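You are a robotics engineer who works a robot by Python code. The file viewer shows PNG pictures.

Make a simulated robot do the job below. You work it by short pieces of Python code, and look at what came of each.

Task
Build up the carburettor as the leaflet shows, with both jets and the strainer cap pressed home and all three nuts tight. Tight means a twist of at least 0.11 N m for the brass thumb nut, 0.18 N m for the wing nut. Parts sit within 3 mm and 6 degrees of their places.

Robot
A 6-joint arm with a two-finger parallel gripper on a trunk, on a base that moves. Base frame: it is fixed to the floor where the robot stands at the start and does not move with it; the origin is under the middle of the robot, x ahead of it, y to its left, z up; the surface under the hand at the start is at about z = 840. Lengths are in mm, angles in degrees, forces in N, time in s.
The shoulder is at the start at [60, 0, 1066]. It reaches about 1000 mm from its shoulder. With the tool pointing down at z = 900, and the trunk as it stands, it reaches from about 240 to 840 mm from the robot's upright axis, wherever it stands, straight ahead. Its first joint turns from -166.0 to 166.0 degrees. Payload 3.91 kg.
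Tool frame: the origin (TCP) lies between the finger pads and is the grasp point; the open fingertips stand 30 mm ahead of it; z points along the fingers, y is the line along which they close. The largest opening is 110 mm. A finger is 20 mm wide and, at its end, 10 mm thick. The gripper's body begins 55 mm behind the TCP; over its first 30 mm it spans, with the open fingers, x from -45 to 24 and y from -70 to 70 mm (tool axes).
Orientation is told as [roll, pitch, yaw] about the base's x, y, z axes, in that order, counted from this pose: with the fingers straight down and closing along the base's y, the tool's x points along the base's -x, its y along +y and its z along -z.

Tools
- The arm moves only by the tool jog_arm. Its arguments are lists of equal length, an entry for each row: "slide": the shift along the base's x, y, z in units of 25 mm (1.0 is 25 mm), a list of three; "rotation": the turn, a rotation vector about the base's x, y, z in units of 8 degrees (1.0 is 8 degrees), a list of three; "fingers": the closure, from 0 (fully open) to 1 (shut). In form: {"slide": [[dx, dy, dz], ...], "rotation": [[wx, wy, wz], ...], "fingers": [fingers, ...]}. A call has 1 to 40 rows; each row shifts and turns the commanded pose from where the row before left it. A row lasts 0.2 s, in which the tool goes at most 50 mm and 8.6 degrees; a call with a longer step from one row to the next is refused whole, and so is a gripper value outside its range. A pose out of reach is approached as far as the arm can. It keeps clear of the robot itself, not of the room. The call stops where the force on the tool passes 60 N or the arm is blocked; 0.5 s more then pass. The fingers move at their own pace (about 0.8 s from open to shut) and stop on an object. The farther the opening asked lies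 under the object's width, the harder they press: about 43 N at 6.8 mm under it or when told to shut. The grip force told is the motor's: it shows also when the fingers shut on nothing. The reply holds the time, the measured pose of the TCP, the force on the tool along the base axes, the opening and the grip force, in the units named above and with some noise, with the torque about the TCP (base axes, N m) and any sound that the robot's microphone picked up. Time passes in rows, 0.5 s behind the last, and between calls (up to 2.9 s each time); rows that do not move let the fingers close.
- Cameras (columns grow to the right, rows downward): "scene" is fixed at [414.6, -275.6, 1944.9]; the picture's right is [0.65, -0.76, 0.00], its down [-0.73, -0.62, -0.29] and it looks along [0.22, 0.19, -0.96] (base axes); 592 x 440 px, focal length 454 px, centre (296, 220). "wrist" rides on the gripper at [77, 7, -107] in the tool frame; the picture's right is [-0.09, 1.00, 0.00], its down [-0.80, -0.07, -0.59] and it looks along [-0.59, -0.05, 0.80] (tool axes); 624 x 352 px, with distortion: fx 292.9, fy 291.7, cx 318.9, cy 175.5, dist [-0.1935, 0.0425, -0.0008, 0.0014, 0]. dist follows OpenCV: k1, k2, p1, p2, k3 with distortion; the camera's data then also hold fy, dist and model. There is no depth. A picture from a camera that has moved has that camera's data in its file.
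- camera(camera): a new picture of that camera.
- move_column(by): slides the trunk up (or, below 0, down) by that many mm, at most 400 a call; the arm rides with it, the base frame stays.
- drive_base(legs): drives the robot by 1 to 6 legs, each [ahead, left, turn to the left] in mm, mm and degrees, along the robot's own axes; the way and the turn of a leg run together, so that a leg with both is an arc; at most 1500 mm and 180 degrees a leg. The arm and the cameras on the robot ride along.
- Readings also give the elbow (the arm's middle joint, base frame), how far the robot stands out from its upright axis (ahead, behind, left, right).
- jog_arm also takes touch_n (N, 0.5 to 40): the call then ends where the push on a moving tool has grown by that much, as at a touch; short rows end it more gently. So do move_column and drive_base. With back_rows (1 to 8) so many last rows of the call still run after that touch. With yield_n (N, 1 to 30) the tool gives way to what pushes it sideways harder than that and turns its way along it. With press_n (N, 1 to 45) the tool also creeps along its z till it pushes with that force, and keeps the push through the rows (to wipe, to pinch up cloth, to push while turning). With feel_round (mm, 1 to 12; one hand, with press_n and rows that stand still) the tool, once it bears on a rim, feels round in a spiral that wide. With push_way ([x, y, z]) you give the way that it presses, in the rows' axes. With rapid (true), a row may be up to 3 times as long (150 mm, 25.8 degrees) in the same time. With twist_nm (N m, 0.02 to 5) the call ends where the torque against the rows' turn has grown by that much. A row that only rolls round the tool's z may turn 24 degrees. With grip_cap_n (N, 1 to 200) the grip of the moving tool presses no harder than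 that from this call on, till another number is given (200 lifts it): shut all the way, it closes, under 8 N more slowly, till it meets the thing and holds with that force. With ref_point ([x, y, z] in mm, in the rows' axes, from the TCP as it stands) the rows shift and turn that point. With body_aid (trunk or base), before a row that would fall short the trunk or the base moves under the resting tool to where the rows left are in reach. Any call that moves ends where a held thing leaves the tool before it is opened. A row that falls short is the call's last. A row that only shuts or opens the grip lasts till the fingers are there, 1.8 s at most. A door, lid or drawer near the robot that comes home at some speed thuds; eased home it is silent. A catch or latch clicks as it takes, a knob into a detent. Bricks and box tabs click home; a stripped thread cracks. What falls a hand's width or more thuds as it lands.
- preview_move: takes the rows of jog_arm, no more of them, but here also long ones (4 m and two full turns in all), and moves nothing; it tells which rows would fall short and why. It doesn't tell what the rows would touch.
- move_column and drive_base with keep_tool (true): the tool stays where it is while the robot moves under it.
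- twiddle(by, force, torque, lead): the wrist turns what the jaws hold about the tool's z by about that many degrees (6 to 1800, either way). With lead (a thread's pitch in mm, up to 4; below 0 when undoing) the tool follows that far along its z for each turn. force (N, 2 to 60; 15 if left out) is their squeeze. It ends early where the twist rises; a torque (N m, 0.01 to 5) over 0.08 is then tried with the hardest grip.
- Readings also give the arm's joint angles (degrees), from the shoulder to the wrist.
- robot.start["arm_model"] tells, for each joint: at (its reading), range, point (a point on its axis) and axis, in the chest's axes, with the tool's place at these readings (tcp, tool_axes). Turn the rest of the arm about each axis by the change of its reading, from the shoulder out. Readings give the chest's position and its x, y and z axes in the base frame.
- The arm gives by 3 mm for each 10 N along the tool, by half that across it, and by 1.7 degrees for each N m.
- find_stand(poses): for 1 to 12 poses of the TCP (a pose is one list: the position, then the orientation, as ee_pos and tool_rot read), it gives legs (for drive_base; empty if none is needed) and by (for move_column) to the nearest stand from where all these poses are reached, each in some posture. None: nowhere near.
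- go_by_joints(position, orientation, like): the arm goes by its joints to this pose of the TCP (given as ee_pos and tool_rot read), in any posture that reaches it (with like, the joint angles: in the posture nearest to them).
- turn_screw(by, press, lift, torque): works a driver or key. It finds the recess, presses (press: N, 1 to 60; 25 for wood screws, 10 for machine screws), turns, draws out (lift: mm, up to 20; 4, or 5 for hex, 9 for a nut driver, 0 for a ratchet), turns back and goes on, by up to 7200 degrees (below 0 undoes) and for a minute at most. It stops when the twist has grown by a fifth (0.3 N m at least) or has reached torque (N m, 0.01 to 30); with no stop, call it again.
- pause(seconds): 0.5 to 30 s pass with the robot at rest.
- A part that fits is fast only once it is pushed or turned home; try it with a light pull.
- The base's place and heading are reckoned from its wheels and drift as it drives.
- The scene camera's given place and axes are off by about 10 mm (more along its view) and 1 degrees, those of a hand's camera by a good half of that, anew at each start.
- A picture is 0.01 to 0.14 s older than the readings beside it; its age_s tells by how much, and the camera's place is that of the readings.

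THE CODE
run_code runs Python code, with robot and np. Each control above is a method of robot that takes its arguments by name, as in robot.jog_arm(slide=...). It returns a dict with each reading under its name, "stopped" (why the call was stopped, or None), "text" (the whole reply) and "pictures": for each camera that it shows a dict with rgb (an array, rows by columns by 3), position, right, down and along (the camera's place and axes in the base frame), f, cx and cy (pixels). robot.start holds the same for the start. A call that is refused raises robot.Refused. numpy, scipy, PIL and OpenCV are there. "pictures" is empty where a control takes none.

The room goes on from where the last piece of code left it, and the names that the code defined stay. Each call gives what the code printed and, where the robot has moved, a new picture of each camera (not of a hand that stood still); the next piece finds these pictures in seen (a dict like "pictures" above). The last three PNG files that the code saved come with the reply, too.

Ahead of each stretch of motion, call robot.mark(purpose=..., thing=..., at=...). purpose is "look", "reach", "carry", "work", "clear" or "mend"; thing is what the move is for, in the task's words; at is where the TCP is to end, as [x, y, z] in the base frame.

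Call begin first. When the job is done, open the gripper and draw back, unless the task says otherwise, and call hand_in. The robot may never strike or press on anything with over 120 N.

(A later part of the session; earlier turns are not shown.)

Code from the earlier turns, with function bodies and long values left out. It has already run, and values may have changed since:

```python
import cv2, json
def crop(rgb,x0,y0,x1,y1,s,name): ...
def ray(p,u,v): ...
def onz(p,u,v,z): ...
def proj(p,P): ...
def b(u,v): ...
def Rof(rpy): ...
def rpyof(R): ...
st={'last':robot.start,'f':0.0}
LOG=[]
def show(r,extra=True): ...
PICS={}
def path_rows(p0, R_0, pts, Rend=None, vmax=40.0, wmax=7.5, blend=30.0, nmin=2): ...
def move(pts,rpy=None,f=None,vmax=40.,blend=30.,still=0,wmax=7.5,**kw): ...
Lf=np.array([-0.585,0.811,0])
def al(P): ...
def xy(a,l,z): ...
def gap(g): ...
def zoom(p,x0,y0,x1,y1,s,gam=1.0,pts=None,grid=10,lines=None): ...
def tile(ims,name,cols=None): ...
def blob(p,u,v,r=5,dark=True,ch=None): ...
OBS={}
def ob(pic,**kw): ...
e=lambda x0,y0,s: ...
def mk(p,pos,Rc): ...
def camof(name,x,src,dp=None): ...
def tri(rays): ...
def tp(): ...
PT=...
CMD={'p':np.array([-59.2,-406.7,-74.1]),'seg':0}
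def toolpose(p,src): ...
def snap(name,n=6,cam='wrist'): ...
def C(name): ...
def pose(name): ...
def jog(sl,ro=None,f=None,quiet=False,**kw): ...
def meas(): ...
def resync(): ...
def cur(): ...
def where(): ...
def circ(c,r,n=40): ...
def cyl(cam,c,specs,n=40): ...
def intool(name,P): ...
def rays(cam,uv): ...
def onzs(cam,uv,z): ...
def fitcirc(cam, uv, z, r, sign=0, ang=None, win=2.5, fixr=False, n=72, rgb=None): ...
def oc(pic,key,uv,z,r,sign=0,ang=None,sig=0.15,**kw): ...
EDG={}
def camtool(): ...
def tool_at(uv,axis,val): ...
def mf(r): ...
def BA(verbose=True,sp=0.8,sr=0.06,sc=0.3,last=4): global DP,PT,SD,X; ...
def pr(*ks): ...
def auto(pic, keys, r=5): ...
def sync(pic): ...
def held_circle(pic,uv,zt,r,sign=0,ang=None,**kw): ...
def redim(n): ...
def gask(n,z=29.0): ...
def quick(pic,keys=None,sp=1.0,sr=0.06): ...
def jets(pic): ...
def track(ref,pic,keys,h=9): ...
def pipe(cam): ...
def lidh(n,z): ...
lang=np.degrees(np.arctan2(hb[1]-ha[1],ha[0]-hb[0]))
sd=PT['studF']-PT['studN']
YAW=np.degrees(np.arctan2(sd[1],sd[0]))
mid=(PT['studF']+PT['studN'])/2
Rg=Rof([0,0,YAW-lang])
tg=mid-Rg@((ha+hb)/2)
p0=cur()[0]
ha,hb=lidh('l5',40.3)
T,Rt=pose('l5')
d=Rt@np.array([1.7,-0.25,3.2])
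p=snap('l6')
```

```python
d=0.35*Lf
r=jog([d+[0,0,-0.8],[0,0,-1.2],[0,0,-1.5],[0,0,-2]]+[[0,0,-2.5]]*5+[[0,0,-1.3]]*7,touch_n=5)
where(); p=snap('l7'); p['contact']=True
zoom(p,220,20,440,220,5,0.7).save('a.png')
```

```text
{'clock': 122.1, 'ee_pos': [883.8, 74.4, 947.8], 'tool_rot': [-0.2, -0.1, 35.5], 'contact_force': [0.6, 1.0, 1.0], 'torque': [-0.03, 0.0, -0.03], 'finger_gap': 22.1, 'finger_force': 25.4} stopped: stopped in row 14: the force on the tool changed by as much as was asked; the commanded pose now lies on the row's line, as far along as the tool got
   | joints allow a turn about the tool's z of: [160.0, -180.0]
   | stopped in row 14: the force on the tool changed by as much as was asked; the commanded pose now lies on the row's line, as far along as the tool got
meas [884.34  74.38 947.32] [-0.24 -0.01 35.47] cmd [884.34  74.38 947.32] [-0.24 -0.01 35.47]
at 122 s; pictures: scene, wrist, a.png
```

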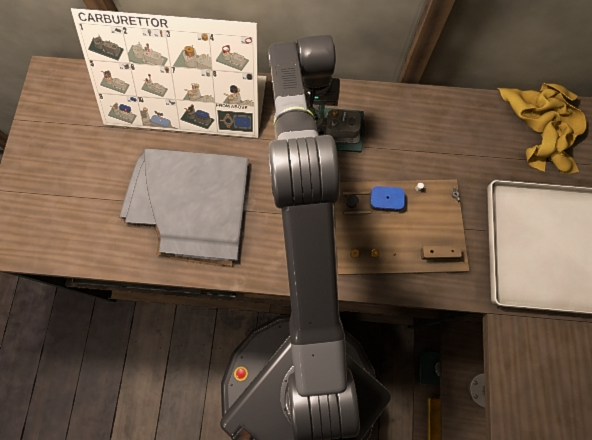

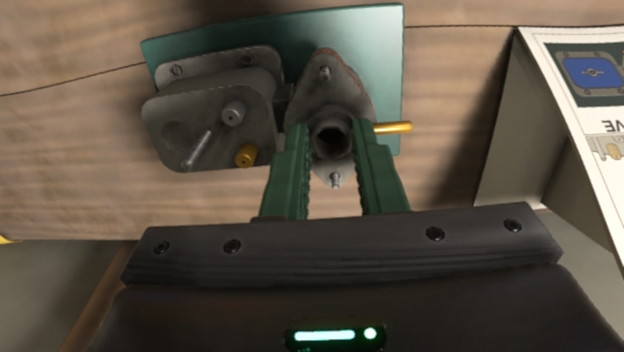

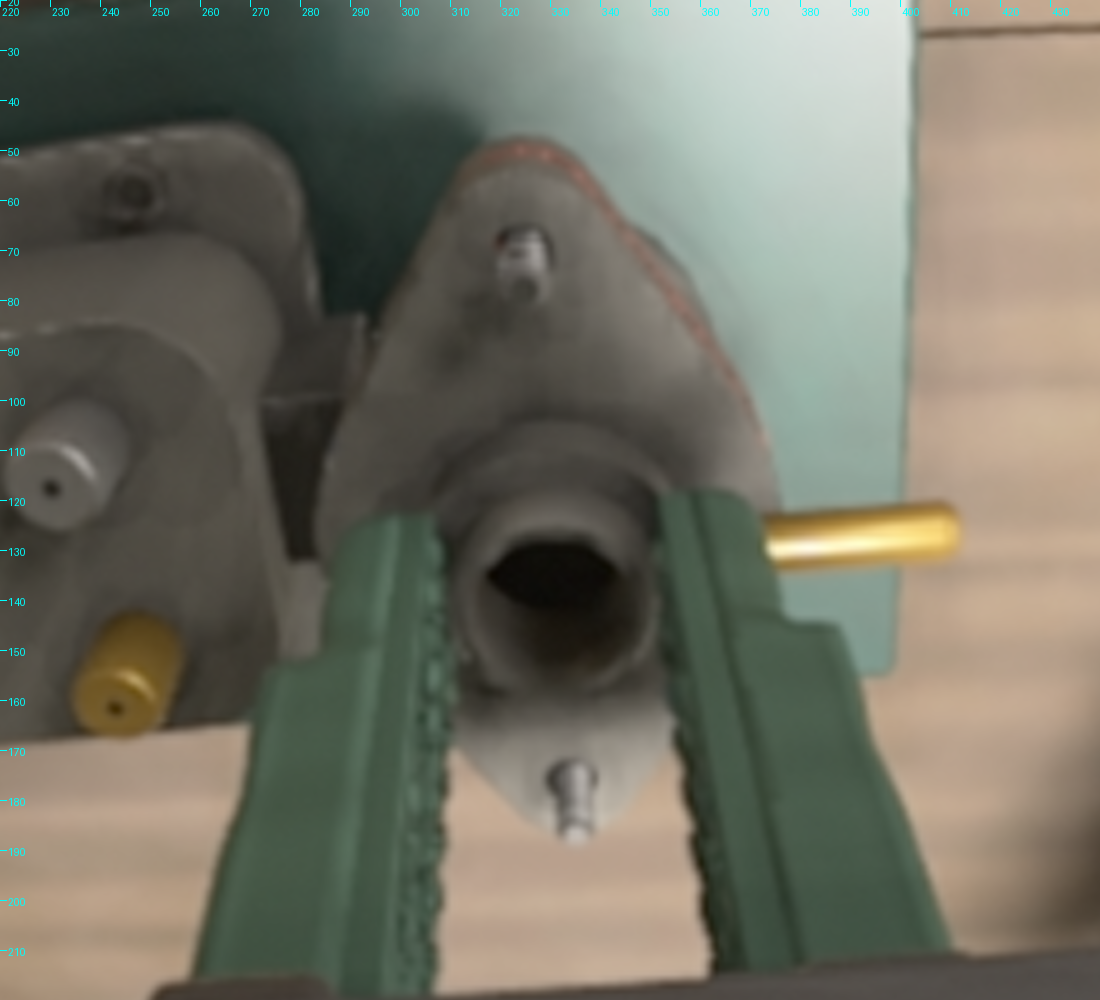

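```python
robot.mark(purpose='clear',thing='lid',at=[884.5,74.5,980])
r=jog([[0,0,0]],f=gap(34),quiet=True)
r=move([[884.5,74.5,980]],[0,0,YAW],vmax=20,quiet=True)
p=snap('l8'); jets('l8'); track('l5','l8',['boltR','boltL','plateBR','studW']); quick('l8'); where(); sync('l8')
n2=PT['nut2']
robot.mark(purpose='reach',thing='thumb nut',at=[n2[0],n2[1],901])
r=move([[873,50,995],[n2[0],n2[1]+1,965],[n2[0],n2[1]+1,922]],[0,0,YAW],f=gap(32),blend=40)
where(); p=snap('n1')
tile([zoom(PICS['l8'],220,20,440,200,4,0.7),zoom(p,240,40,460,220,4,0.7)],'a.png')
```

```text
boltR 0.88 [ 1.5  -1.67]
boltL 0.95 [ 0.83 -0.83]
plateBR 1.0 [ 0.33 -1.17]
studW 0.98 [ 0.83 -2.33]
quick l8 [ 0.91  0.1   1.32 -0.01 -0.    0.01] [885.13  74.04 980.  ] {'jetS2': [0.04, 0.1], 'jetB2': [0.03, 0.08], 'boltR': [-0.63, 0.19], 'boltL': [-0.1, -0.63], 'plateBR': [0.61, -0.19], 'studW': [0.11, 0.14]}
meas [884.22  73.94 978.68] [ 0.29  0.17 35.48] cmd [884.5  74.5 980. ] [ 0.    0.   35.66]
{'clock': 127.4, 'ee_pos': [713.6, -262.9, 921.9], 'tool_rot': [0.2, 0.3, 35.7], 'contact_force': [0.3, 0.1, -0.4], 'torque': [0.0, 0.02, 0.0], 'finger_gap': 32.1, 'finger_force': 0.0} stopped: None
   | joints allow a turn about the tool's z of: [180.0, -160.0]
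meas [ 713.93 -263.32  921.58] [ 0.19  0.27 35.62] cmd [ 714.61 -265.32  922.  ] [ 0.    0.   35.66]
at 127 s; pictures: scene, wrist, a.png
```

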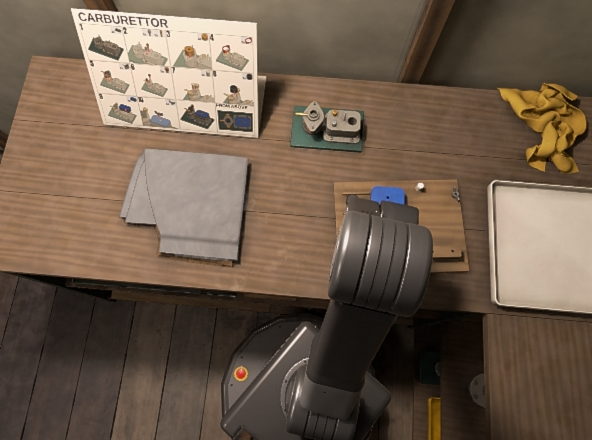

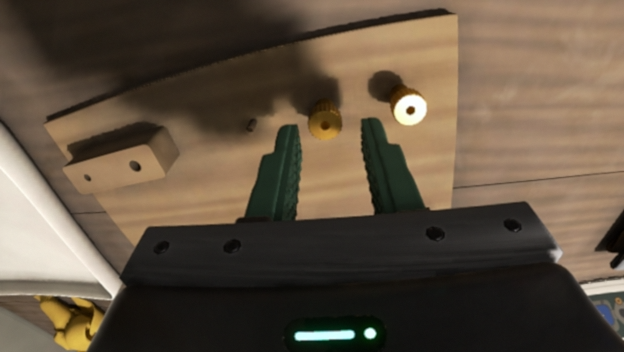

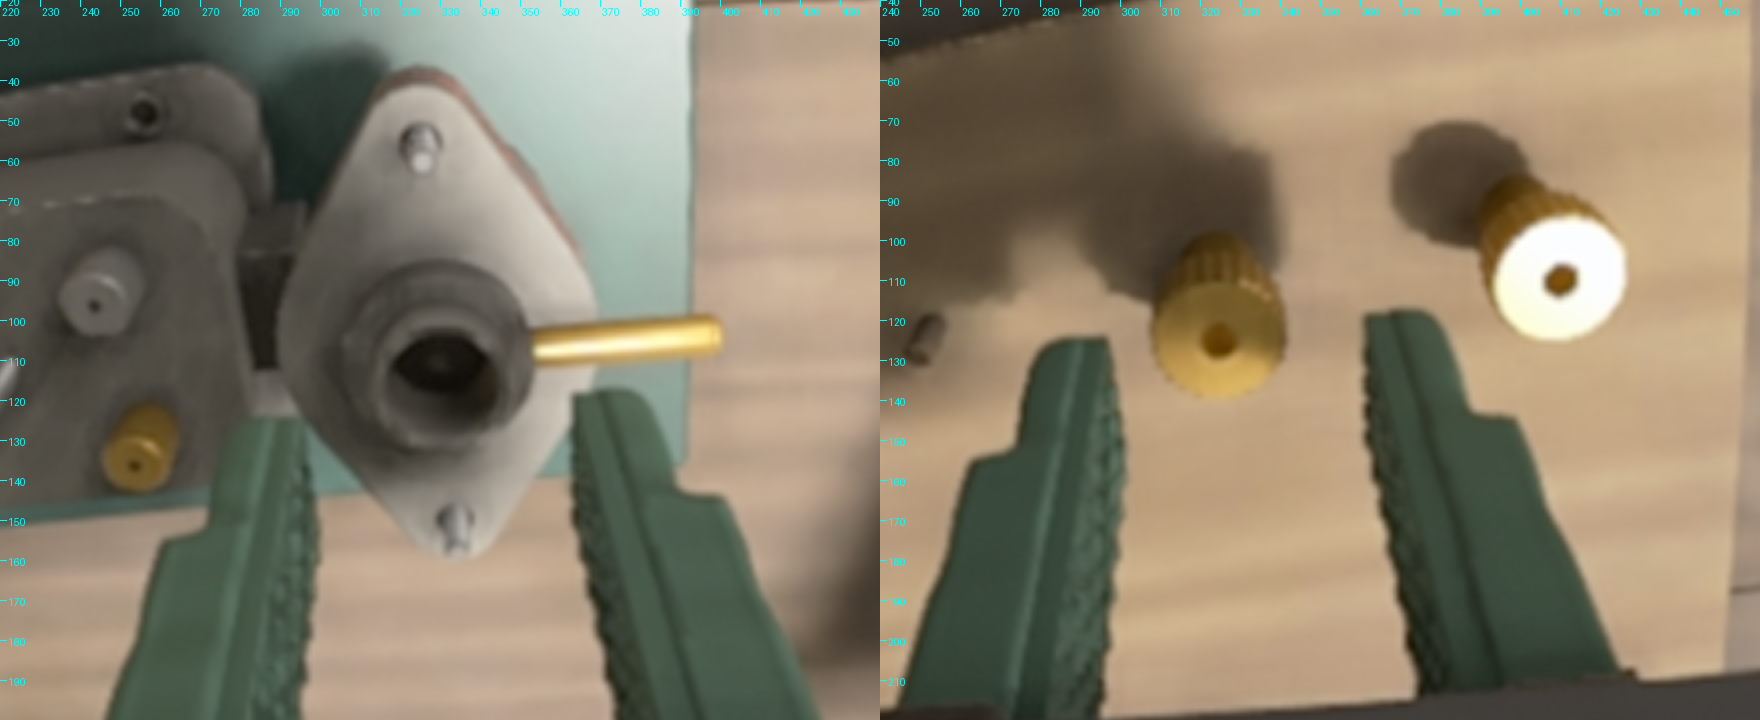

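```python
n1=PICS['n1']; l8=PICS['l8']
ob('l8',studN=(325.6,60)); oc('l8','spig2',(331.3,115.5),923,10.7,0,ang=[(190,350)],sig=.4)
oc('n1','nut2',(324.7,125),878,2.6,1); oc('n1','nut1',(410.3,109.8),878,2.6,1); oc('n1','blockS',(87.5,177.5),878,3,1,sig=.3)
quick('n1'); sync('n1'); CMD['R']=pose('n1')[1]; print(intool('n1',PT['nut2']))
r=move([[n2[0],n2[1]+0.3,912],[n2[0],n2[1]+0.3,900.8]],[0,0,YAW],vmax=8,blend=4,quiet=True)
p=snap('n2')
oc('n2','nut2',proj(C('n2'),PT['nut2'])[0],878,2.6,1,win=4); oc('n2','nut1',proj(C('n2'),PT['nut1'])[0],878,2.6,1,win=4); oc('n2','blockS',proj(C('n2'),PT['blockS'])[0],878,3,1,sig=.3)
quick('n2'); print(intool('n2',PT['nut2']))
zoom(p,270,70,460,190,7,0.7,lines=EDG['n2']+cyl(C('n2'),PT['nut2'],[(10,0),(10,-11),(6,-28)])+cyl(C('n2'),PT['nut1'],[(10,0),(10,-11),(6,-28)])).save('a.png')
```

```text
l8 spig2 [329.73 116.13] r 11.15 [884.96  74.65 923.  ]
n1 nut2 [324.75 125.39] r 2.71 [ 715.18 -265.74  878.  ]
n1 nut1 [410.15 110.02] r 2.51 [ 681.58 -228.7   878.  ]
n1 blockS [ 87.   177.32] r 3.02 [ 839.5  -402.91  878.  ]
quick n1 [-0.56 -0.59 -0.12 -0.01 -0.01 -0.01] [ 713.37 -263.91  921.46] {'nut2': [0.05, -0.03], 'nut1': [-0.04, 0.02], 'blockS': [-0.12, 0.01]}
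[ 0.19 -2.81 43.6 ]
n2 nut2 [332.72 142.51] r 2.65 [ 715.27 -267.    878.  ]
n2 nut1 [428.35 125.84] r 2.56 [ 681.82 -229.9   878.  ]
n2 blockS [ 73.96 194.68] r 2.96 [ 838.84 -403.76  878.  ]
quick n2 [-0.83  0.52  0.21 -0.04 -0.03  0.02] [ 715.83 -267.1   899.97] {'nut2': [0.11, 0.02], 'nut1': [-0.08, -0.06], 'blockS': [-0.15, 0.19]}
[ 0.6   1.25 22.12]
at 128 s; pictures: scene, wrist, a.png
```

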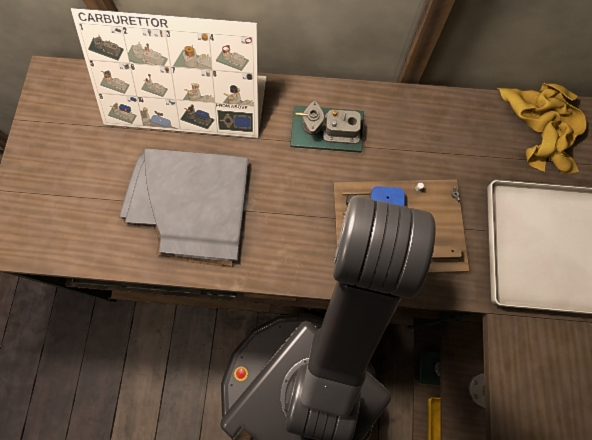

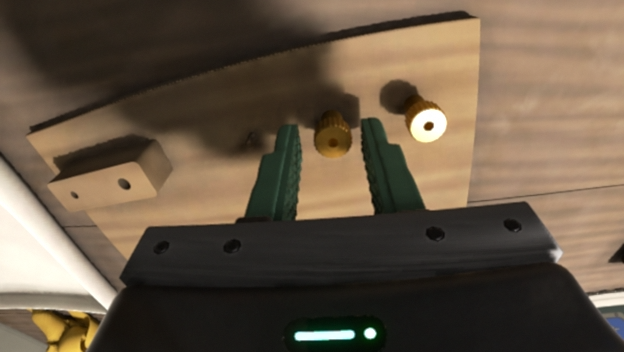

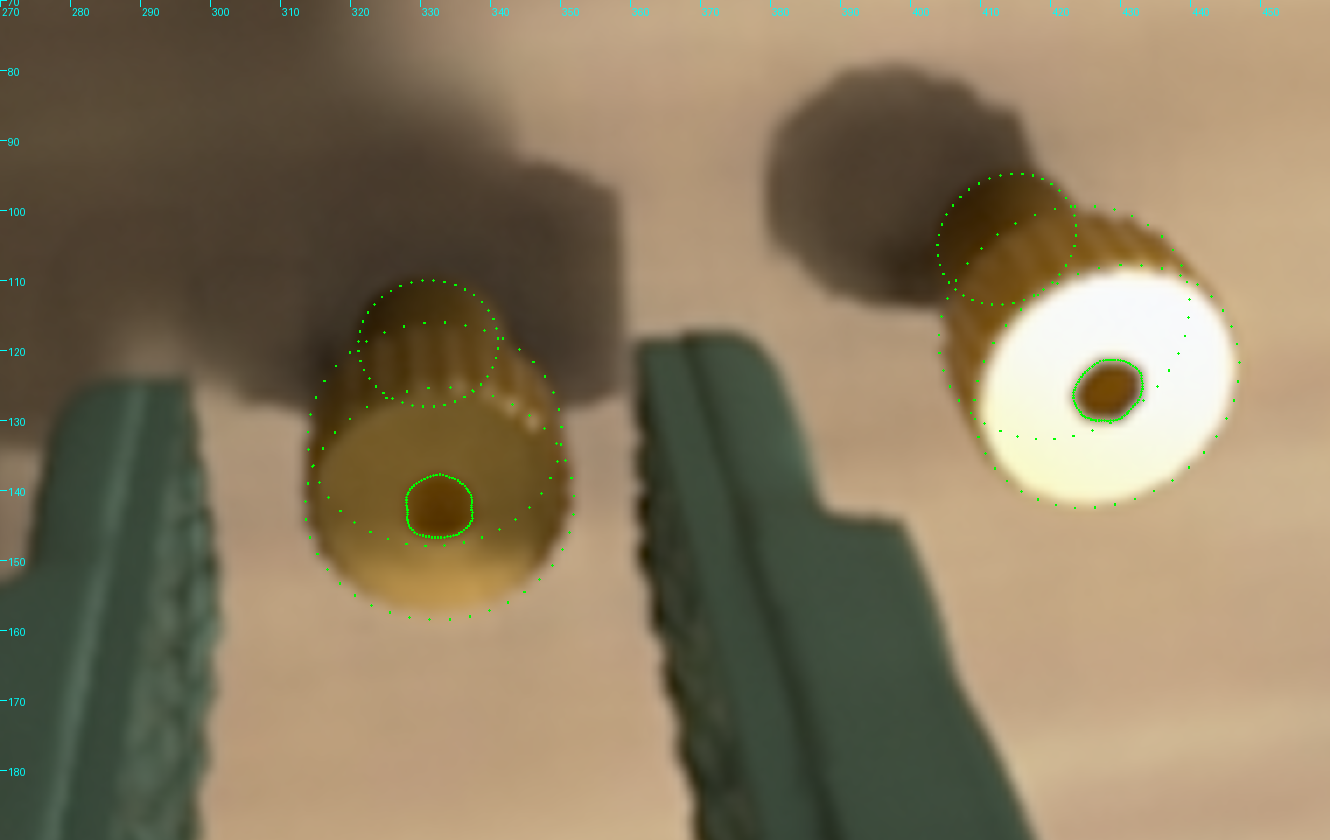

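```python
T,Rt=pose('n2'); sync('n2')
d=Rt@np.array([0.4,0.7,0])
r=jog([d,[0,0,0]],f=[gap(32),1],grip_cap_n=25)
p=snap('n3'); p['contact']=True
sF=PT['studF']
robot.mark(purpose='carry',thing='thumb nut',at=[sF[0],sF[1],965])
p0=cur()[0]
r=move([p0+[0,0,80],[sF[0]-25,sF[1]-45,1005],[sF[0],sF[1],1000],[sF[0],sF[1],975]],[0,0,YAW],blend=30)
where(); p=snap('n4'); jets('n4'); oc('n4','studN0',proj(C('n4'),PT['studN'])[0],917.2,1.8,-1); del OBS[('n4','studN0')]
hn=held_circle('n4',(331,142),22.1,2.6,1,win=3)[0]; held_circle('n3',(331,142),22.1,2.6,1,win=3)
zoom(p,150,0,440,200,5,0.7,pts=[v for (a,k),v in OBS.items() if a=='n4']+list(proj(C('n4'),[PT['studN'],PT['studF'],PT['studW']]))).save('a.png')
```

```text
{'clock': 129.8, 'ee_pos': [714.7, -265.8, 901.9], 'tool_rot': [-0.2, -0.6, 35.7], 'contact_force': [0.7, 0.7, 0.8], 'torque': [-0.01, 0.0, 0.04], 'finger_gap': 18.9, 'finger_force': 24.9} stopped: None
   | joints allow a turn about the tool's z of: [180.0, -160.0]
{'clock': 134.0, 'ee_pos': [912.2, 95.4, 975.9], 'tool_rot': [0.1, -0.3, 35.7], 'contact_force': [0.7, -1.3, 0.2], 'torque': [-0.01, 0.0, 0.02], 'finger_gap': 18.9, 'finger_force': 25.5} stopped: None
   | joints allow a turn about the tool's z of: [160.0, -180.0]
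meas [912.82  94.82 975.75] [ 0.12 -0.27 35.62] cmd [912.83  95.07 975.  ] [ 0.    0.   35.66]
n4 studN0 [318.86  -1.8 ] r 1.44 [857.49  55.53 917.2 ]
held n4 [ 0.34 -0.12 22.1 ] r 2.72
held n3 [-0.08 -0.35 22.1 ] r 2.29
at 134 s; pictures: scene, wrist, a.png
```

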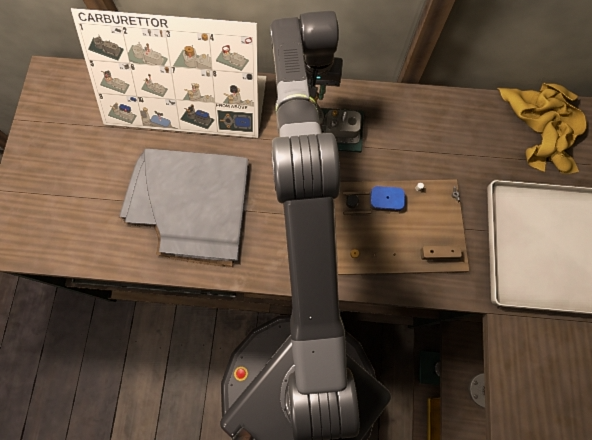

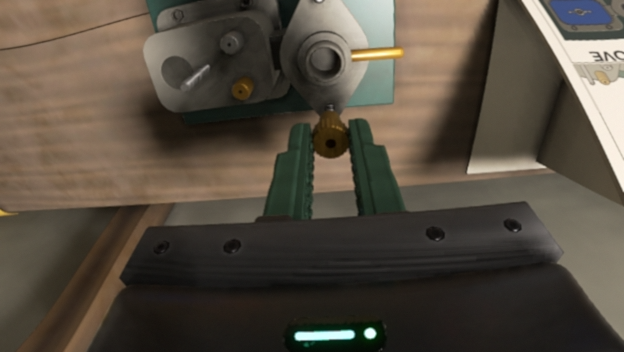

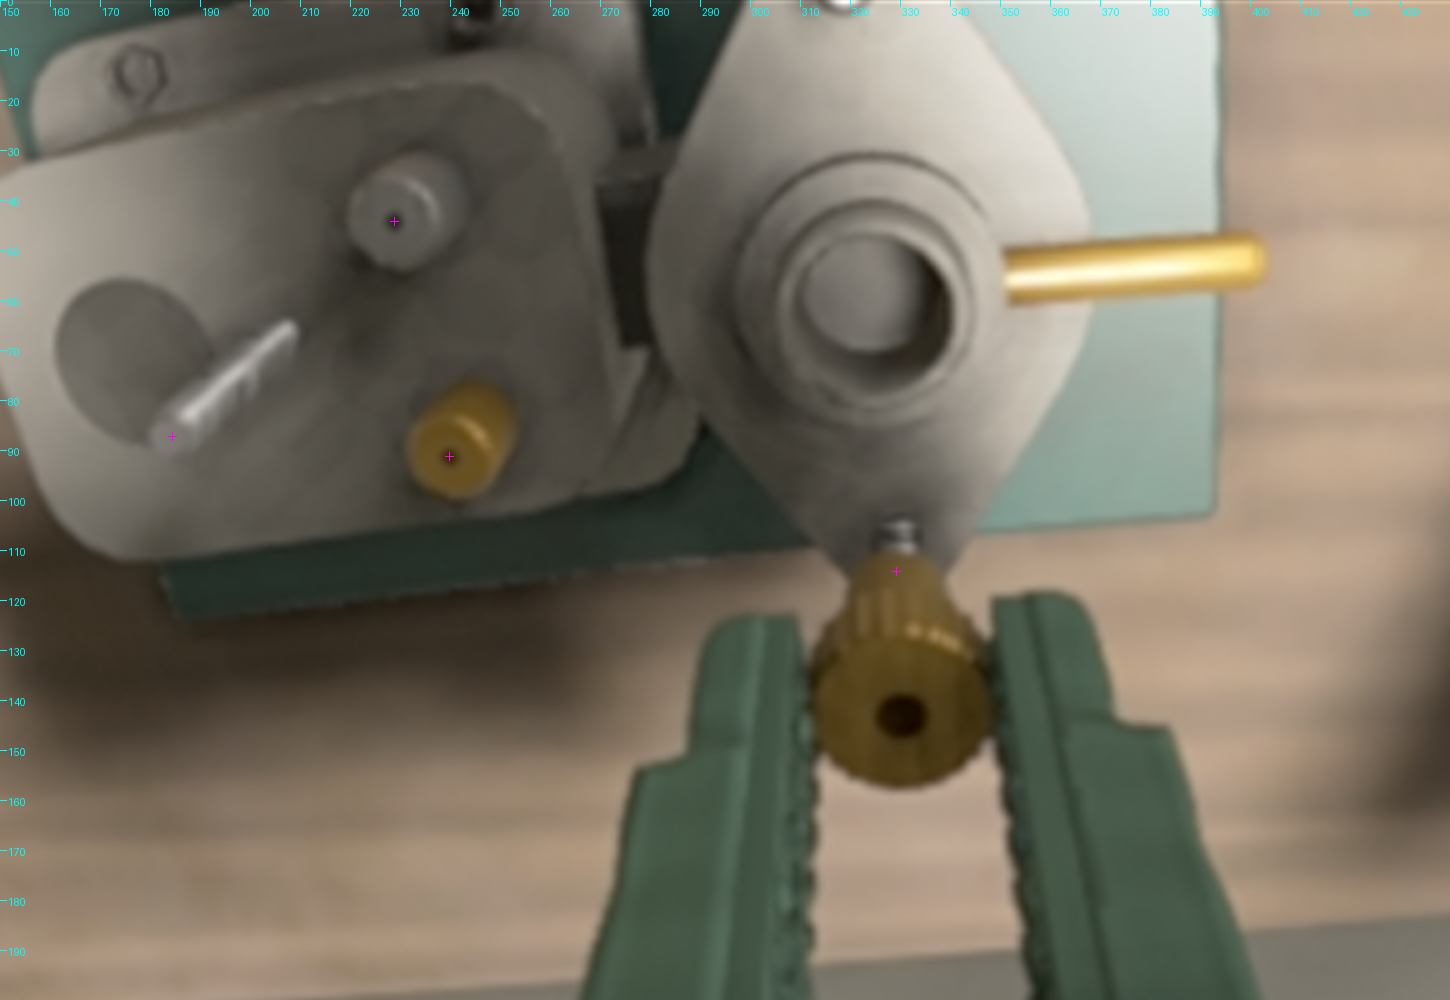

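```python
n4=PICS['n4']
oc('n4','bore',(177,72),896.7,12,1,ang=[(0,240)],sig=.25); oc('n4','spig2',(324.5,61.5),923,8.5,1,ang=[(180,100)],sig=.25)
oc('l8','spig2',(330.5,116),923,8.5,1,ang=[(250,120)],sig=.4)
ob('n4',studW=(184.8,86),boltR=(177.7,14.7),plateTL=(392.8,102.5),plateTR=(185,124))
BA(last=1); pr('studF','studN','spig2','studW','jetS2','jetB2','nut1')
ts=intool('n4',PT['studF']); print(ts)
hn=held_circle('n4',(331,142),22.1,2.6,1,win=3)[0]
zoom(n4,300,95,360,165,12,0.7,lines=cyl(camtool(),hn,[(10,0),(10,11),(6,28)])+cyl(C('n4'),PT['studF'],[(3,-10)])).save('a.png')
```

```text
n4 bore [176.77  72.55] r 11.86 [943.77  -6.42 896.7 ]
n4 spig2 [324.51  63.09] r 8.97 [885.09  75.18 923.  ]
l8 spig2 [330.98 116.68] r 8.6 [884.89  75.51 923.  ]
cost 162.9 mount [ 0.38 -4.18 -3.63  0.61  0.11  0.64] sd [0.38 0.28 0.43 0.08 0.12 0.07] scene [ 3.06 -2.    3.92 -0.2   0.58  0.51 -0.55]
  body1 {'plateBR': [-1.4, 0.2], 'pin': [0.1, -1.0], 'boltR': [0.8, -1.1]}
  tray1 {'plateBR': [1.9, 0.6]}
  jets1 {'tBR': [0.9, -0.0]}
  b2 {'plateBR': [-0.8, 1.4]}
  b3 {'boltL': [-0.0, 1.2]}
  c1 {'studW': [0.7, -1.1]}
  f4 {'studF': [-0.2, 1.1]}
  g1 {'nut2': [1.3, 0.5], 'strainer': [0.1, 1.2], 'tBL': [-0.2, -1.0]}
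  n4 {'plateTR': [1.3, -0.2]}
  tips {11: [1.0, -0.2]}
   n4 dp [-0.02 -0.04  0.26  0.    0.01  0.  ] pose [912.8   94.78 976.01]
studF [912.63  94.88 917.17] [0.42 0.44 0.73] [ 795.65 -456.94]
studN [857.55  55.33 917.52] [0.29 0.31 0.7 ] [ 727.84 -456.79]
spig2 [885.08  75.17 922.92] [0.61 0.49 1.96] [ 761.78 -456.81]
studW [931.96  11.   932.17] [0.62 0.3  0.92] [ 762.25 -536.28]
jetS2 [905.57  21.57 909.58] [0.37 0.26 0.7 ] [ 747.03 -512.27]
jetB2 [929.82  39.25 909.85] [0.48 0.28 0.78] [ 777.04 -512.12]
nut1 [ 681.18 -229.78  878.56] [0.32 0.51 0.71] [ 418.02 -584.84]
[ 0.34  0.05 58.84]
held n4 [ 0.34 -0.11 22.1 ] r 2.73
at 134 s; pictures: a.png
```

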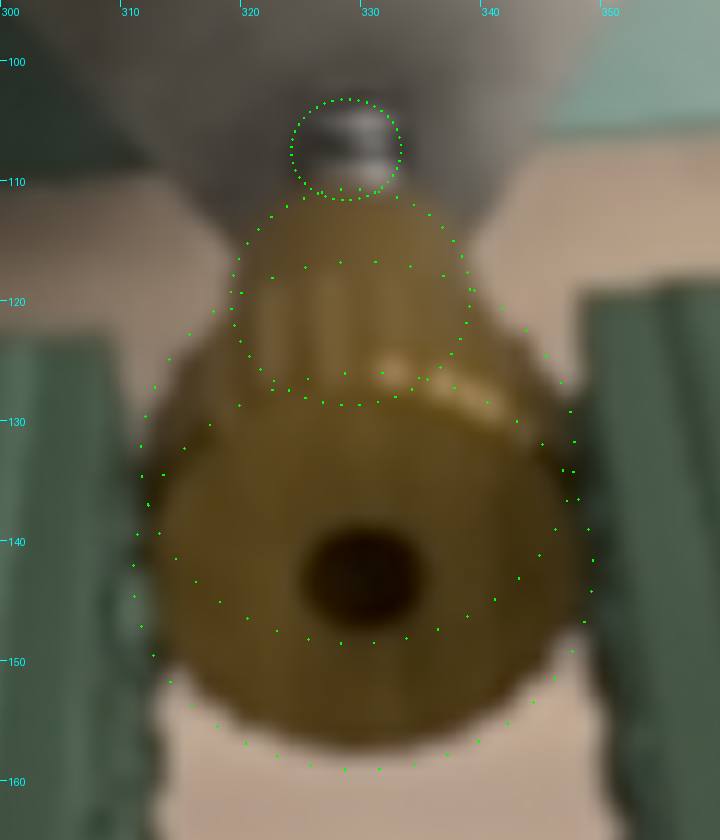

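```python
sync('n4')
r=jog([[0,0,-2],[0,0,-2.5],[0,0,-2]]+[[0,0,-1.0]]*15,touch_n=3)
where(); p=snap('n5'); p['contact']=True; jets('n5'); quick('n5'); print(intool('n5',PT['studF']))
held_circle('n5',(331,142),22.1,2.6,1,win=3)
zoom(p,290,80,370,170,9,0.7).save('a.png')
```

```text
{'clock': 136.0, 'ee_pos': [914.1, 95.3, 968.1], 'tool_rot': [0.1, -0.2, 35.7], 'contact_force': [-0.2, -1.6, 1.1], 'torque': [-0.06, 0.03, -0.02], 'finger_gap': 18.9, 'finger_force': 24.9} stopped: stopped in row 8: the force on the tool changed by as much as was asked; the commanded pose now lies on the row's line, as far along as the tool got
   | joints allow a turn about the tool's z of: [160.0, -180.0]
   | stopped in row 8: the force on the tool changed by as much as was asked; the commanded pose now lies on the row's line, as far along as the tool got
meas [913.14  95.95 967.39] [ 0.07 -0.13 35.63] cmd [913.14  95.95 967.39] [ 0.07 -0.13 35.63]
quick n5 [-0.15  0.46 -0.14  0.    0.    0.  ] [912.99  96.41 967.25] {'jetS2': [-0.04, 0.02], 'jetB2': [0.07, -0.02]}
[ 1.29 -1.1  50.08]
held n5 [ 0.34 -0.11 22.1 ] r 2.73
at 136 s; pictures: scene, wrist, a.png
```

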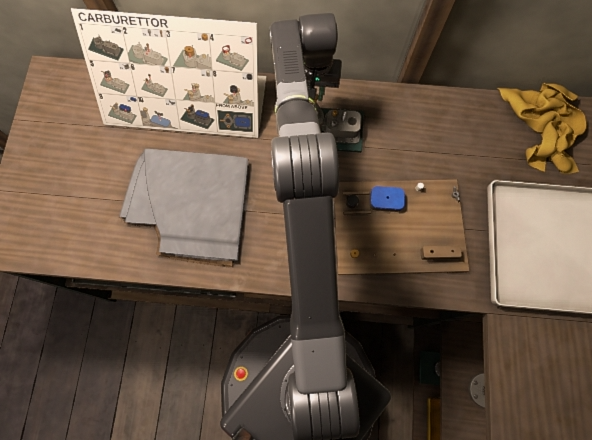

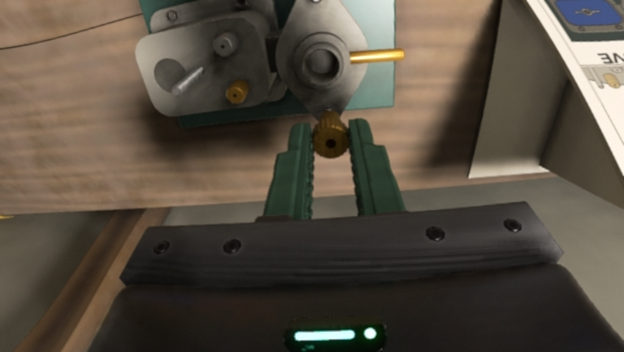

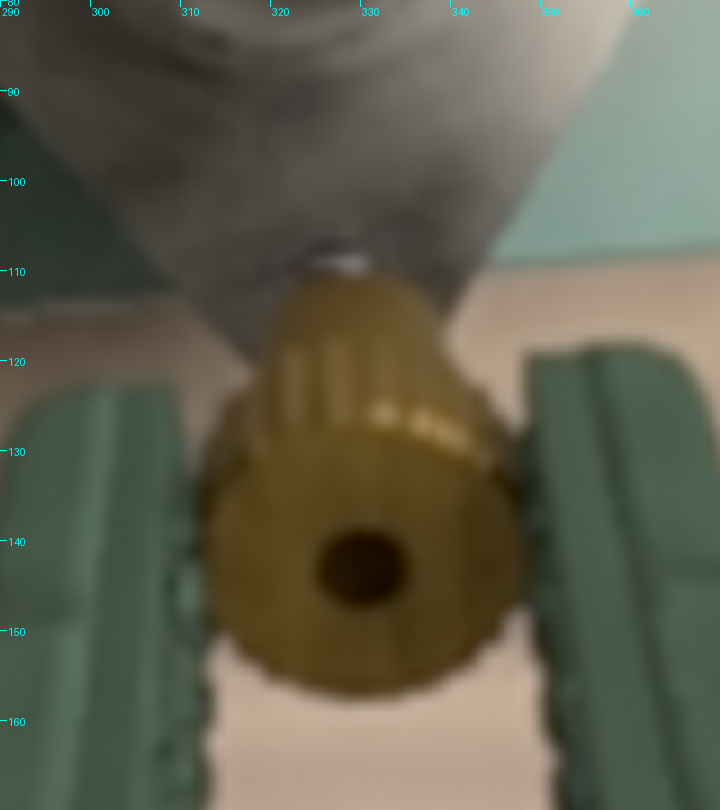

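```python
T,Rt=pose('n5'); d=Rt@np.array([0.9,-1.0,0]); d[2]=0
r=jog([d*.5,d*.5,[0,0,0],[0,0,0]])
p=snap('n6'); p['contact']=True; jets('n6'); quick('n6'); print(intool('n6',PT['studF']))
```

```text
{'clock': 136.9, 'ee_pos': [912.5, 93.5, 968.8], 'tool_rot': [0.2, -0.2, 35.8], 'contact_force': [0.7, -1.2, 0.0], 'torque': [0.03, 0.0, 0.0], 'finger_gap': 18.9, 'finger_force': 25.1} stopped: None
   | mean force: [-0.15, -0.5, -0.65]
   | joints allow a turn about the tool's z of: [160.0, -180.0]
quick n6 [ 0.52  1.72 -0.12  0.   -0.    0.  ] [912.59  95.26 967.53] {'jetS2': [0.02, 0.08], 'jetB2': [0.04, -0.03]}
[ 0.35 -0.44 50.36]
at 137 s; pictures: scene, wrist
```

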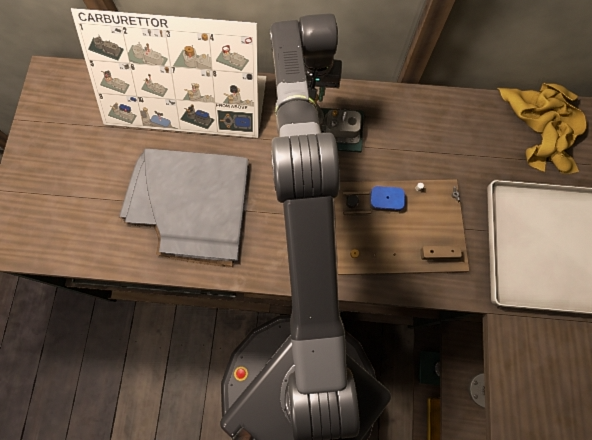

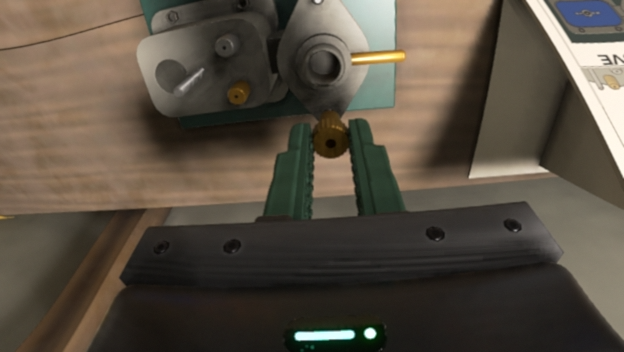

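```python
r=jog([Lf*-0.2+[0,0,-0.5]]+[[0,0,-0.9]]*13,touch_n=4)
where(); p=snap('n7'); p['contact']=True; jets('n7'); quick('n7'); print(intool('n7',PT['studF']))
held_circle('n7',(331,142),22.1,2.6,1,win=3)
zoom(p,290,80,370,170,9,0.7).save('a.png')
```

```text
{'clock': 139.8, 'ee_pos': [913.1, 95.3, 961.6], 'tool_rot': [0.2, -0.2, 35.6], 'contact_force': [-2.2, 1.2, 0.9], 'torque': [-0.01, 0.03, -0.02], 'finger_gap': 18.9, 'finger_force': 25.3} stopped: stopped in row 12: the force on the tool changed by as much as was asked; the commanded pose now lies on the row's line, as far along as the tool got
   | joints allow a turn about the tool's z of: [160.0, -180.0]
   | stopped in row 12: the force on the tool changed by as much as was asked; the commanded pose now lies on the row's line, as far along as the tool got
meas [912.31  95.   960.88] [ 0.19 -0.17 35.59] cmd [912.31  95.   960.88] [ 0.19 -0.17 35.59]
quick n7 [ 0.41  0.13  0.08 -0.   -0.    0.  ] [912.71  95.13 960.95] {'jetS2': [-0.08, 0.05], 'jetB2': [0.09, -0.04]}
[ 0.34 -0.3  43.79]
held n7 [ 0.3  -0.06 22.1 ] r 2.75
at 140 s; pictures: scene, wrist, a.png
```

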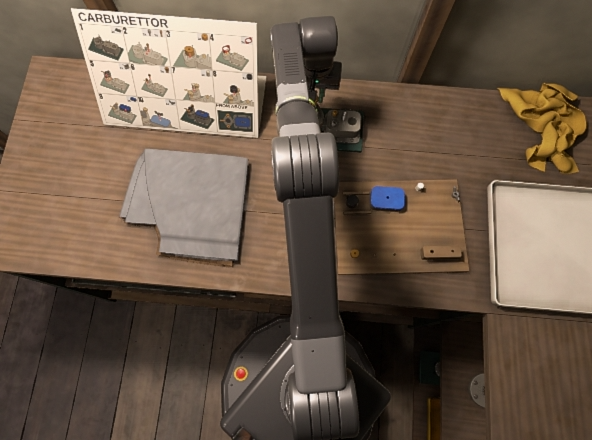

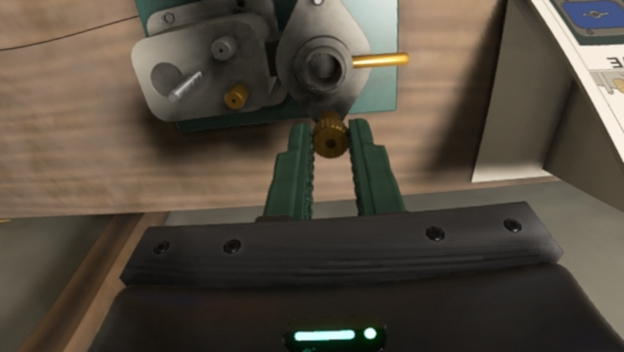

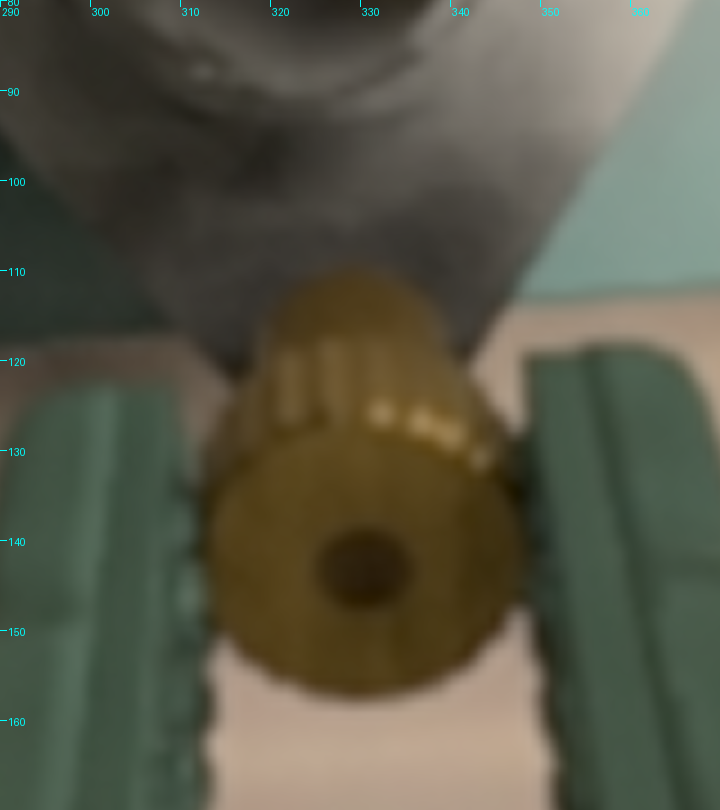

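```python
robot.mark(purpose='work',thing='thumb nut',at=[912.7,95.1,957])
ro=[[0,0,0],[0,0,0],[0,0,-10]]+[[0,0,-20]]*6+[[0,0,-12],[0,0,0]]
try:
    r=jog(np.zeros((len(ro),3)),ro,press_n=4,twist_nm=0.12)
except robot.Refused as ex:
    print('refused',ex)
where(); p=snap('n8'); p['contact']=True
print(proj(C('n8'),[PT['jetS2'],PT['jetB2'],PT['studN'],PT['plateTL'],PT['plateTR']]))
```

```text
{'clock': 142.2, 'ee_pos': [912.1, 93.7, 962.7], 'tool_rot': [-0.2, -0.3, -106.2], 'contact_force': [-4.3, 0.6, 2.3], 'torque': [0.01, -0.01, 0.03], 'finger_gap': 18.8, 'finger_force': 24.7} stopped: None
   | joints allow a turn about the tool's z of: [20.0, -320.0]
meas [912.13  94.68 961.39] [  -0.21   -0.21 -106.23] cmd [912.13  94.68 961.39] [  -0.21   -0.21 -106.23]
[[355.81 204.87]
 [381.36 178.29]
 [276.71 197.59]
 [284.14  16.05]
 [467.77 141.71]]
at 142 s; pictures: scene, wrist
```

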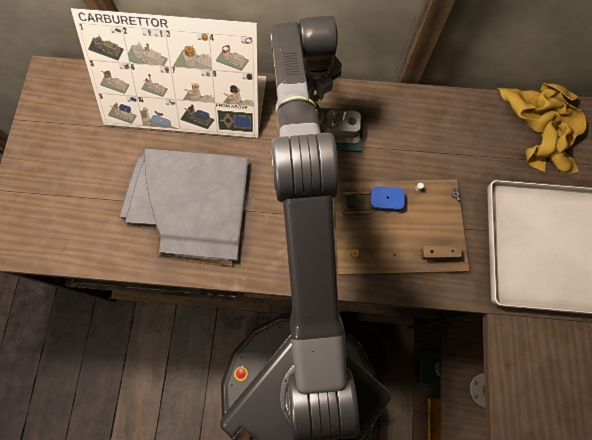

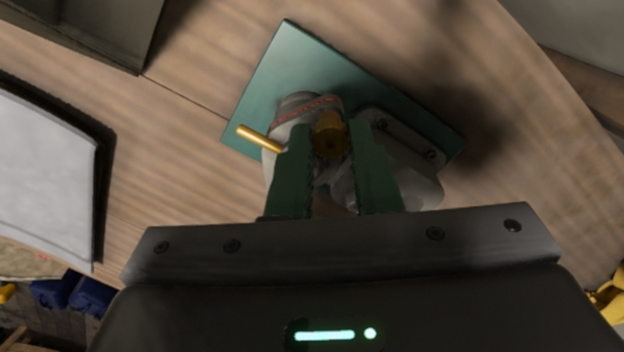

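```python
zoom(PICS['n8'],230,60,430,200,6,0.55).save('a.png')
def tw(**kw):
    r=robot.twiddle(**kw); st['last']=r; LOG.append({k:v for k,v in r.items() if k!='pictures'}); show(r); CMD['seg']+=1; resync()
    st['f']=gap(r['finger_gap']); return r
r=jog([[0,0,0]],f=1,grip_cap_n=200,quiet=True) if False else None
r=tw(by=720,force=15,torque=0.16,lead=1.0)
where(); p=snap('n9')
```

```text
{'clock': 187.3, 'ee_pos': [913.2, 95.9, 960.1], 'tool_rot': [-0.4, -0.1, -107.1], 'contact_force': [-0.7, 0.4, 0.1], 'torque': [-0.01, -0.03, 0.01], 'finger_gap': 30.5, 'finger_force': 0.0} stopped: None
   | mean force: [0.1, -0.3, 0.37]
   | fingers rolled: 720.0
   | strokes: 5
meas [912.91  96.16 959.14] [  -0.44   -0.13 -107.17] cmd [912.91  96.16 959.14] [  -0.44   -0.13 -107.17]
at 187 s; pictures: scene, wrist, a.png
```

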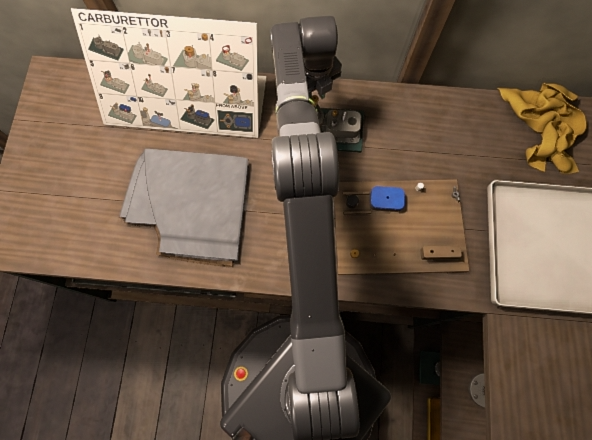

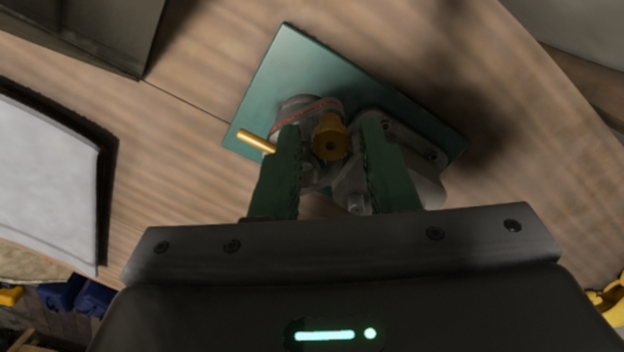

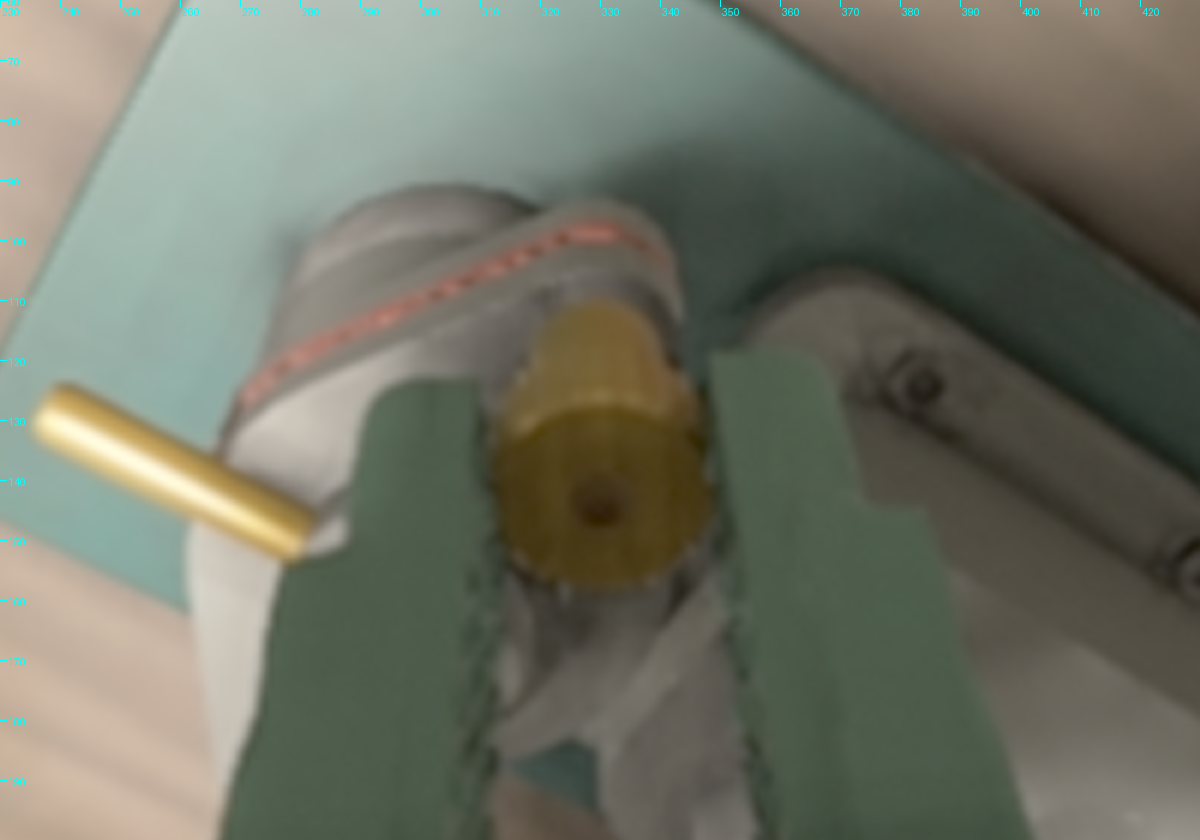

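```python
print(r['text'])
tile([zoom(PICS[n],290,85,370,170,10,0.5) for n in('n8','n9')],'a.png')
for n in('n8','n9'):
    print(n,blob(PICS[n],330,144,7))
def patchshift(a,b,u,v,h=8,s=6):
    A_=np.log(PICS[a]['rgb'].mean(2)+10).astype(np.float32); B_=np.log(PICS[b]['rgb'].mean(2)+10).astype(np.float32)
    T_=cv2.resize(cv2.getRectSubPix(A_,(2*h+1,2*h+1),(float(u),float(v))),None,fx=8,fy=8,interpolation=cv2.INTER_CUBIC); S_=cv2.resize(cv2.getRectSubPix(B_,(2*(h+s)+1,2*(h+s)+1),(float(u),float(v))),None,fx=8,fy=8,interpolation=cv2.INTER_CUBIC)
    m=cv2.matchTemplate(S_,T_,cv2.TM_CCOEFF_NORMED); _,mx,_,loc=cv2.minMaxLoc(m); return np.array(loc)/8-s,round(mx,2)
print('ear',patchshift('n8','n9',330,98,7),'pipe',patchshift('n8','n9',240,128),'bolt',patchshift('n8','n9',383,124),'corner',patchshift('n8','n9',285,20))
```

```text
clock: 187.3
ee_pos: [913.2, 95.9, 960.1]
tool_rot: [-0.4, -0.1, -107.1]
contact_force: [-0.7, 0.4, 0.1]
mean force: [0.1, -0.3, 0.37]
torque: [-0.01, -0.03, 0.01]
finger_gap: 30.5
finger_force: 0.0
joint angles: [-46.0, 64.1, 0.0, 39.3, 0.3, 76.7, 153.2]
elbow: [631.8, -104.5, 1299.4]
trunk travel left (down, up): [-481.0, 59.0]
robot x, y, heading: [317.0, -367.7, 0.1]
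stands out: [657.0, 280.0, 562.0, 280.0]
chest position: [318.4, -366.0, 1065.7]
chest axes: [[1.0, 0.0027, -0.0014], [-0.0027, 1.0, -0.0018], [0.0014, 0.0018, 1.0]]
fingers rolled: 720.0
strokes: 5
n8 [329.62 144.83]
n9 [329.86 145.53]
ear (array([-1.  ,  2.25]), 0.79) pipe (array([0.38, 4.25]), 1.0) bolt (array([0.88, 1.62]), 0.54) corner (array([-0.5 ,  3.12]), 0.99)
at 187 s; pictures: a.png
```

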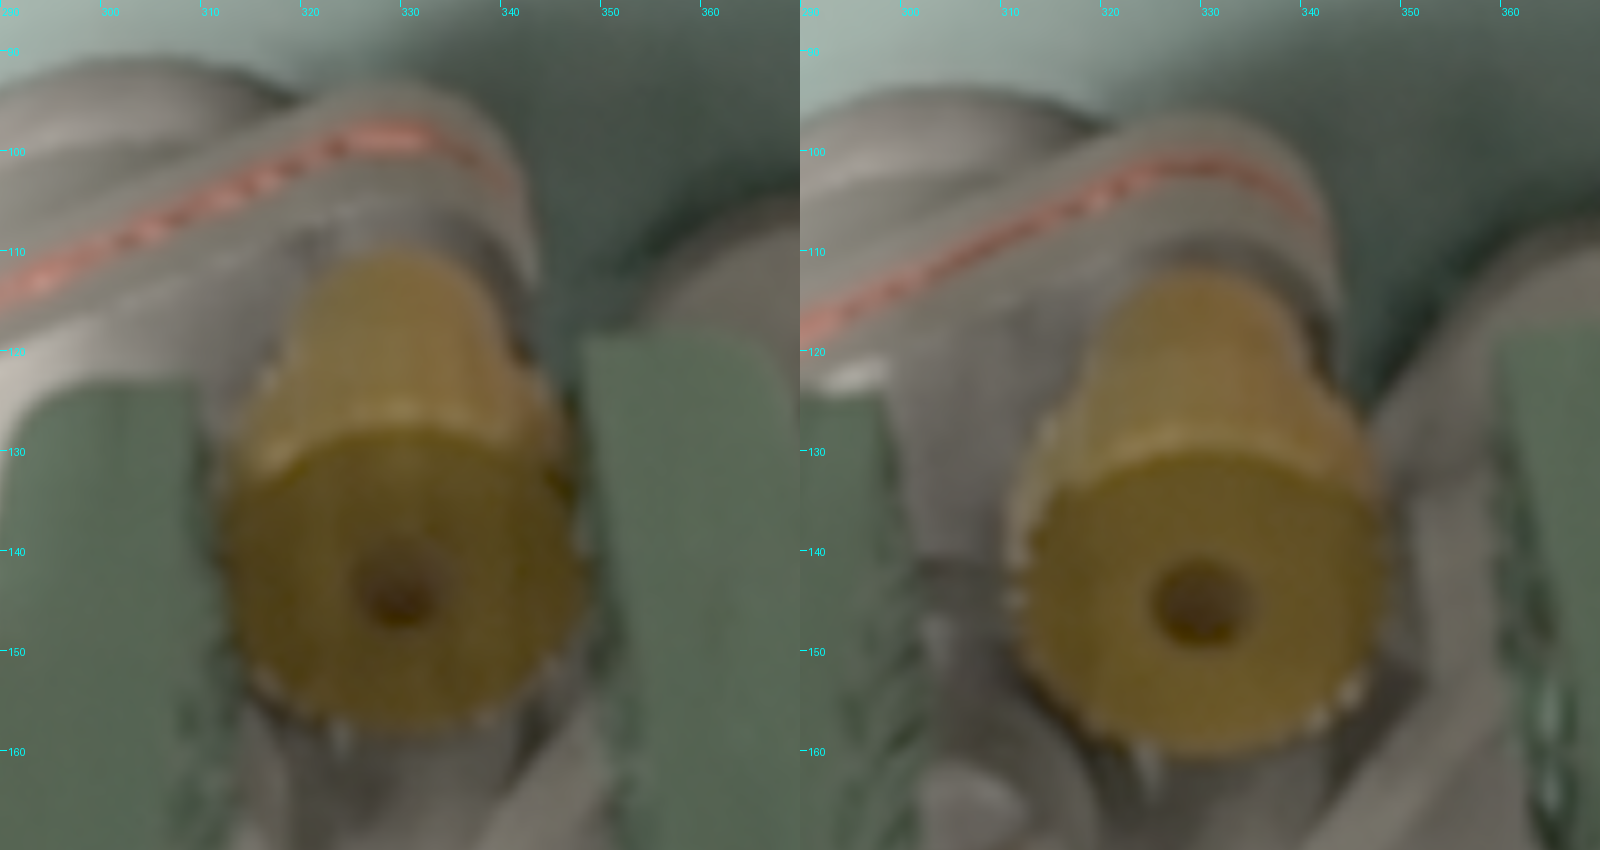

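```python
r=tw(by=1440,force=15,torque=0.16,lead=0.8)
where(); p=snap('n10')
tile([zoom(PICS[n],290,85,370,170,10,0.5) for n in('n9','n10')],'a.png')
```

```text
{'clock': 259.4, 'ee_pos': [912.8, 95.7, 955.9], 'tool_rot': [0.3, 1.1, 71.2], 'contact_force': [-0.4, 0.2, -0.3], 'torque': [0.0, 0.0, 0.0], 'finger_gap': 30.1, 'finger_force': 0.1} stopped: the twist at the wrist rose to the torque asked for
   | mean force: [-0.12, 0.0, 0.13]
   | fingers rolled: 778.0
   | strokes: 8
   | stopped: the twist at the wrist rose to the torque asked for
meas [912.65  95.26 955.49] [ 0.29  1.03 71.15] cmd [912.65  95.26 955.49] [ 0.29  1.03 71.15]
at 259 s; pictures: scene, wrist, a.png
```

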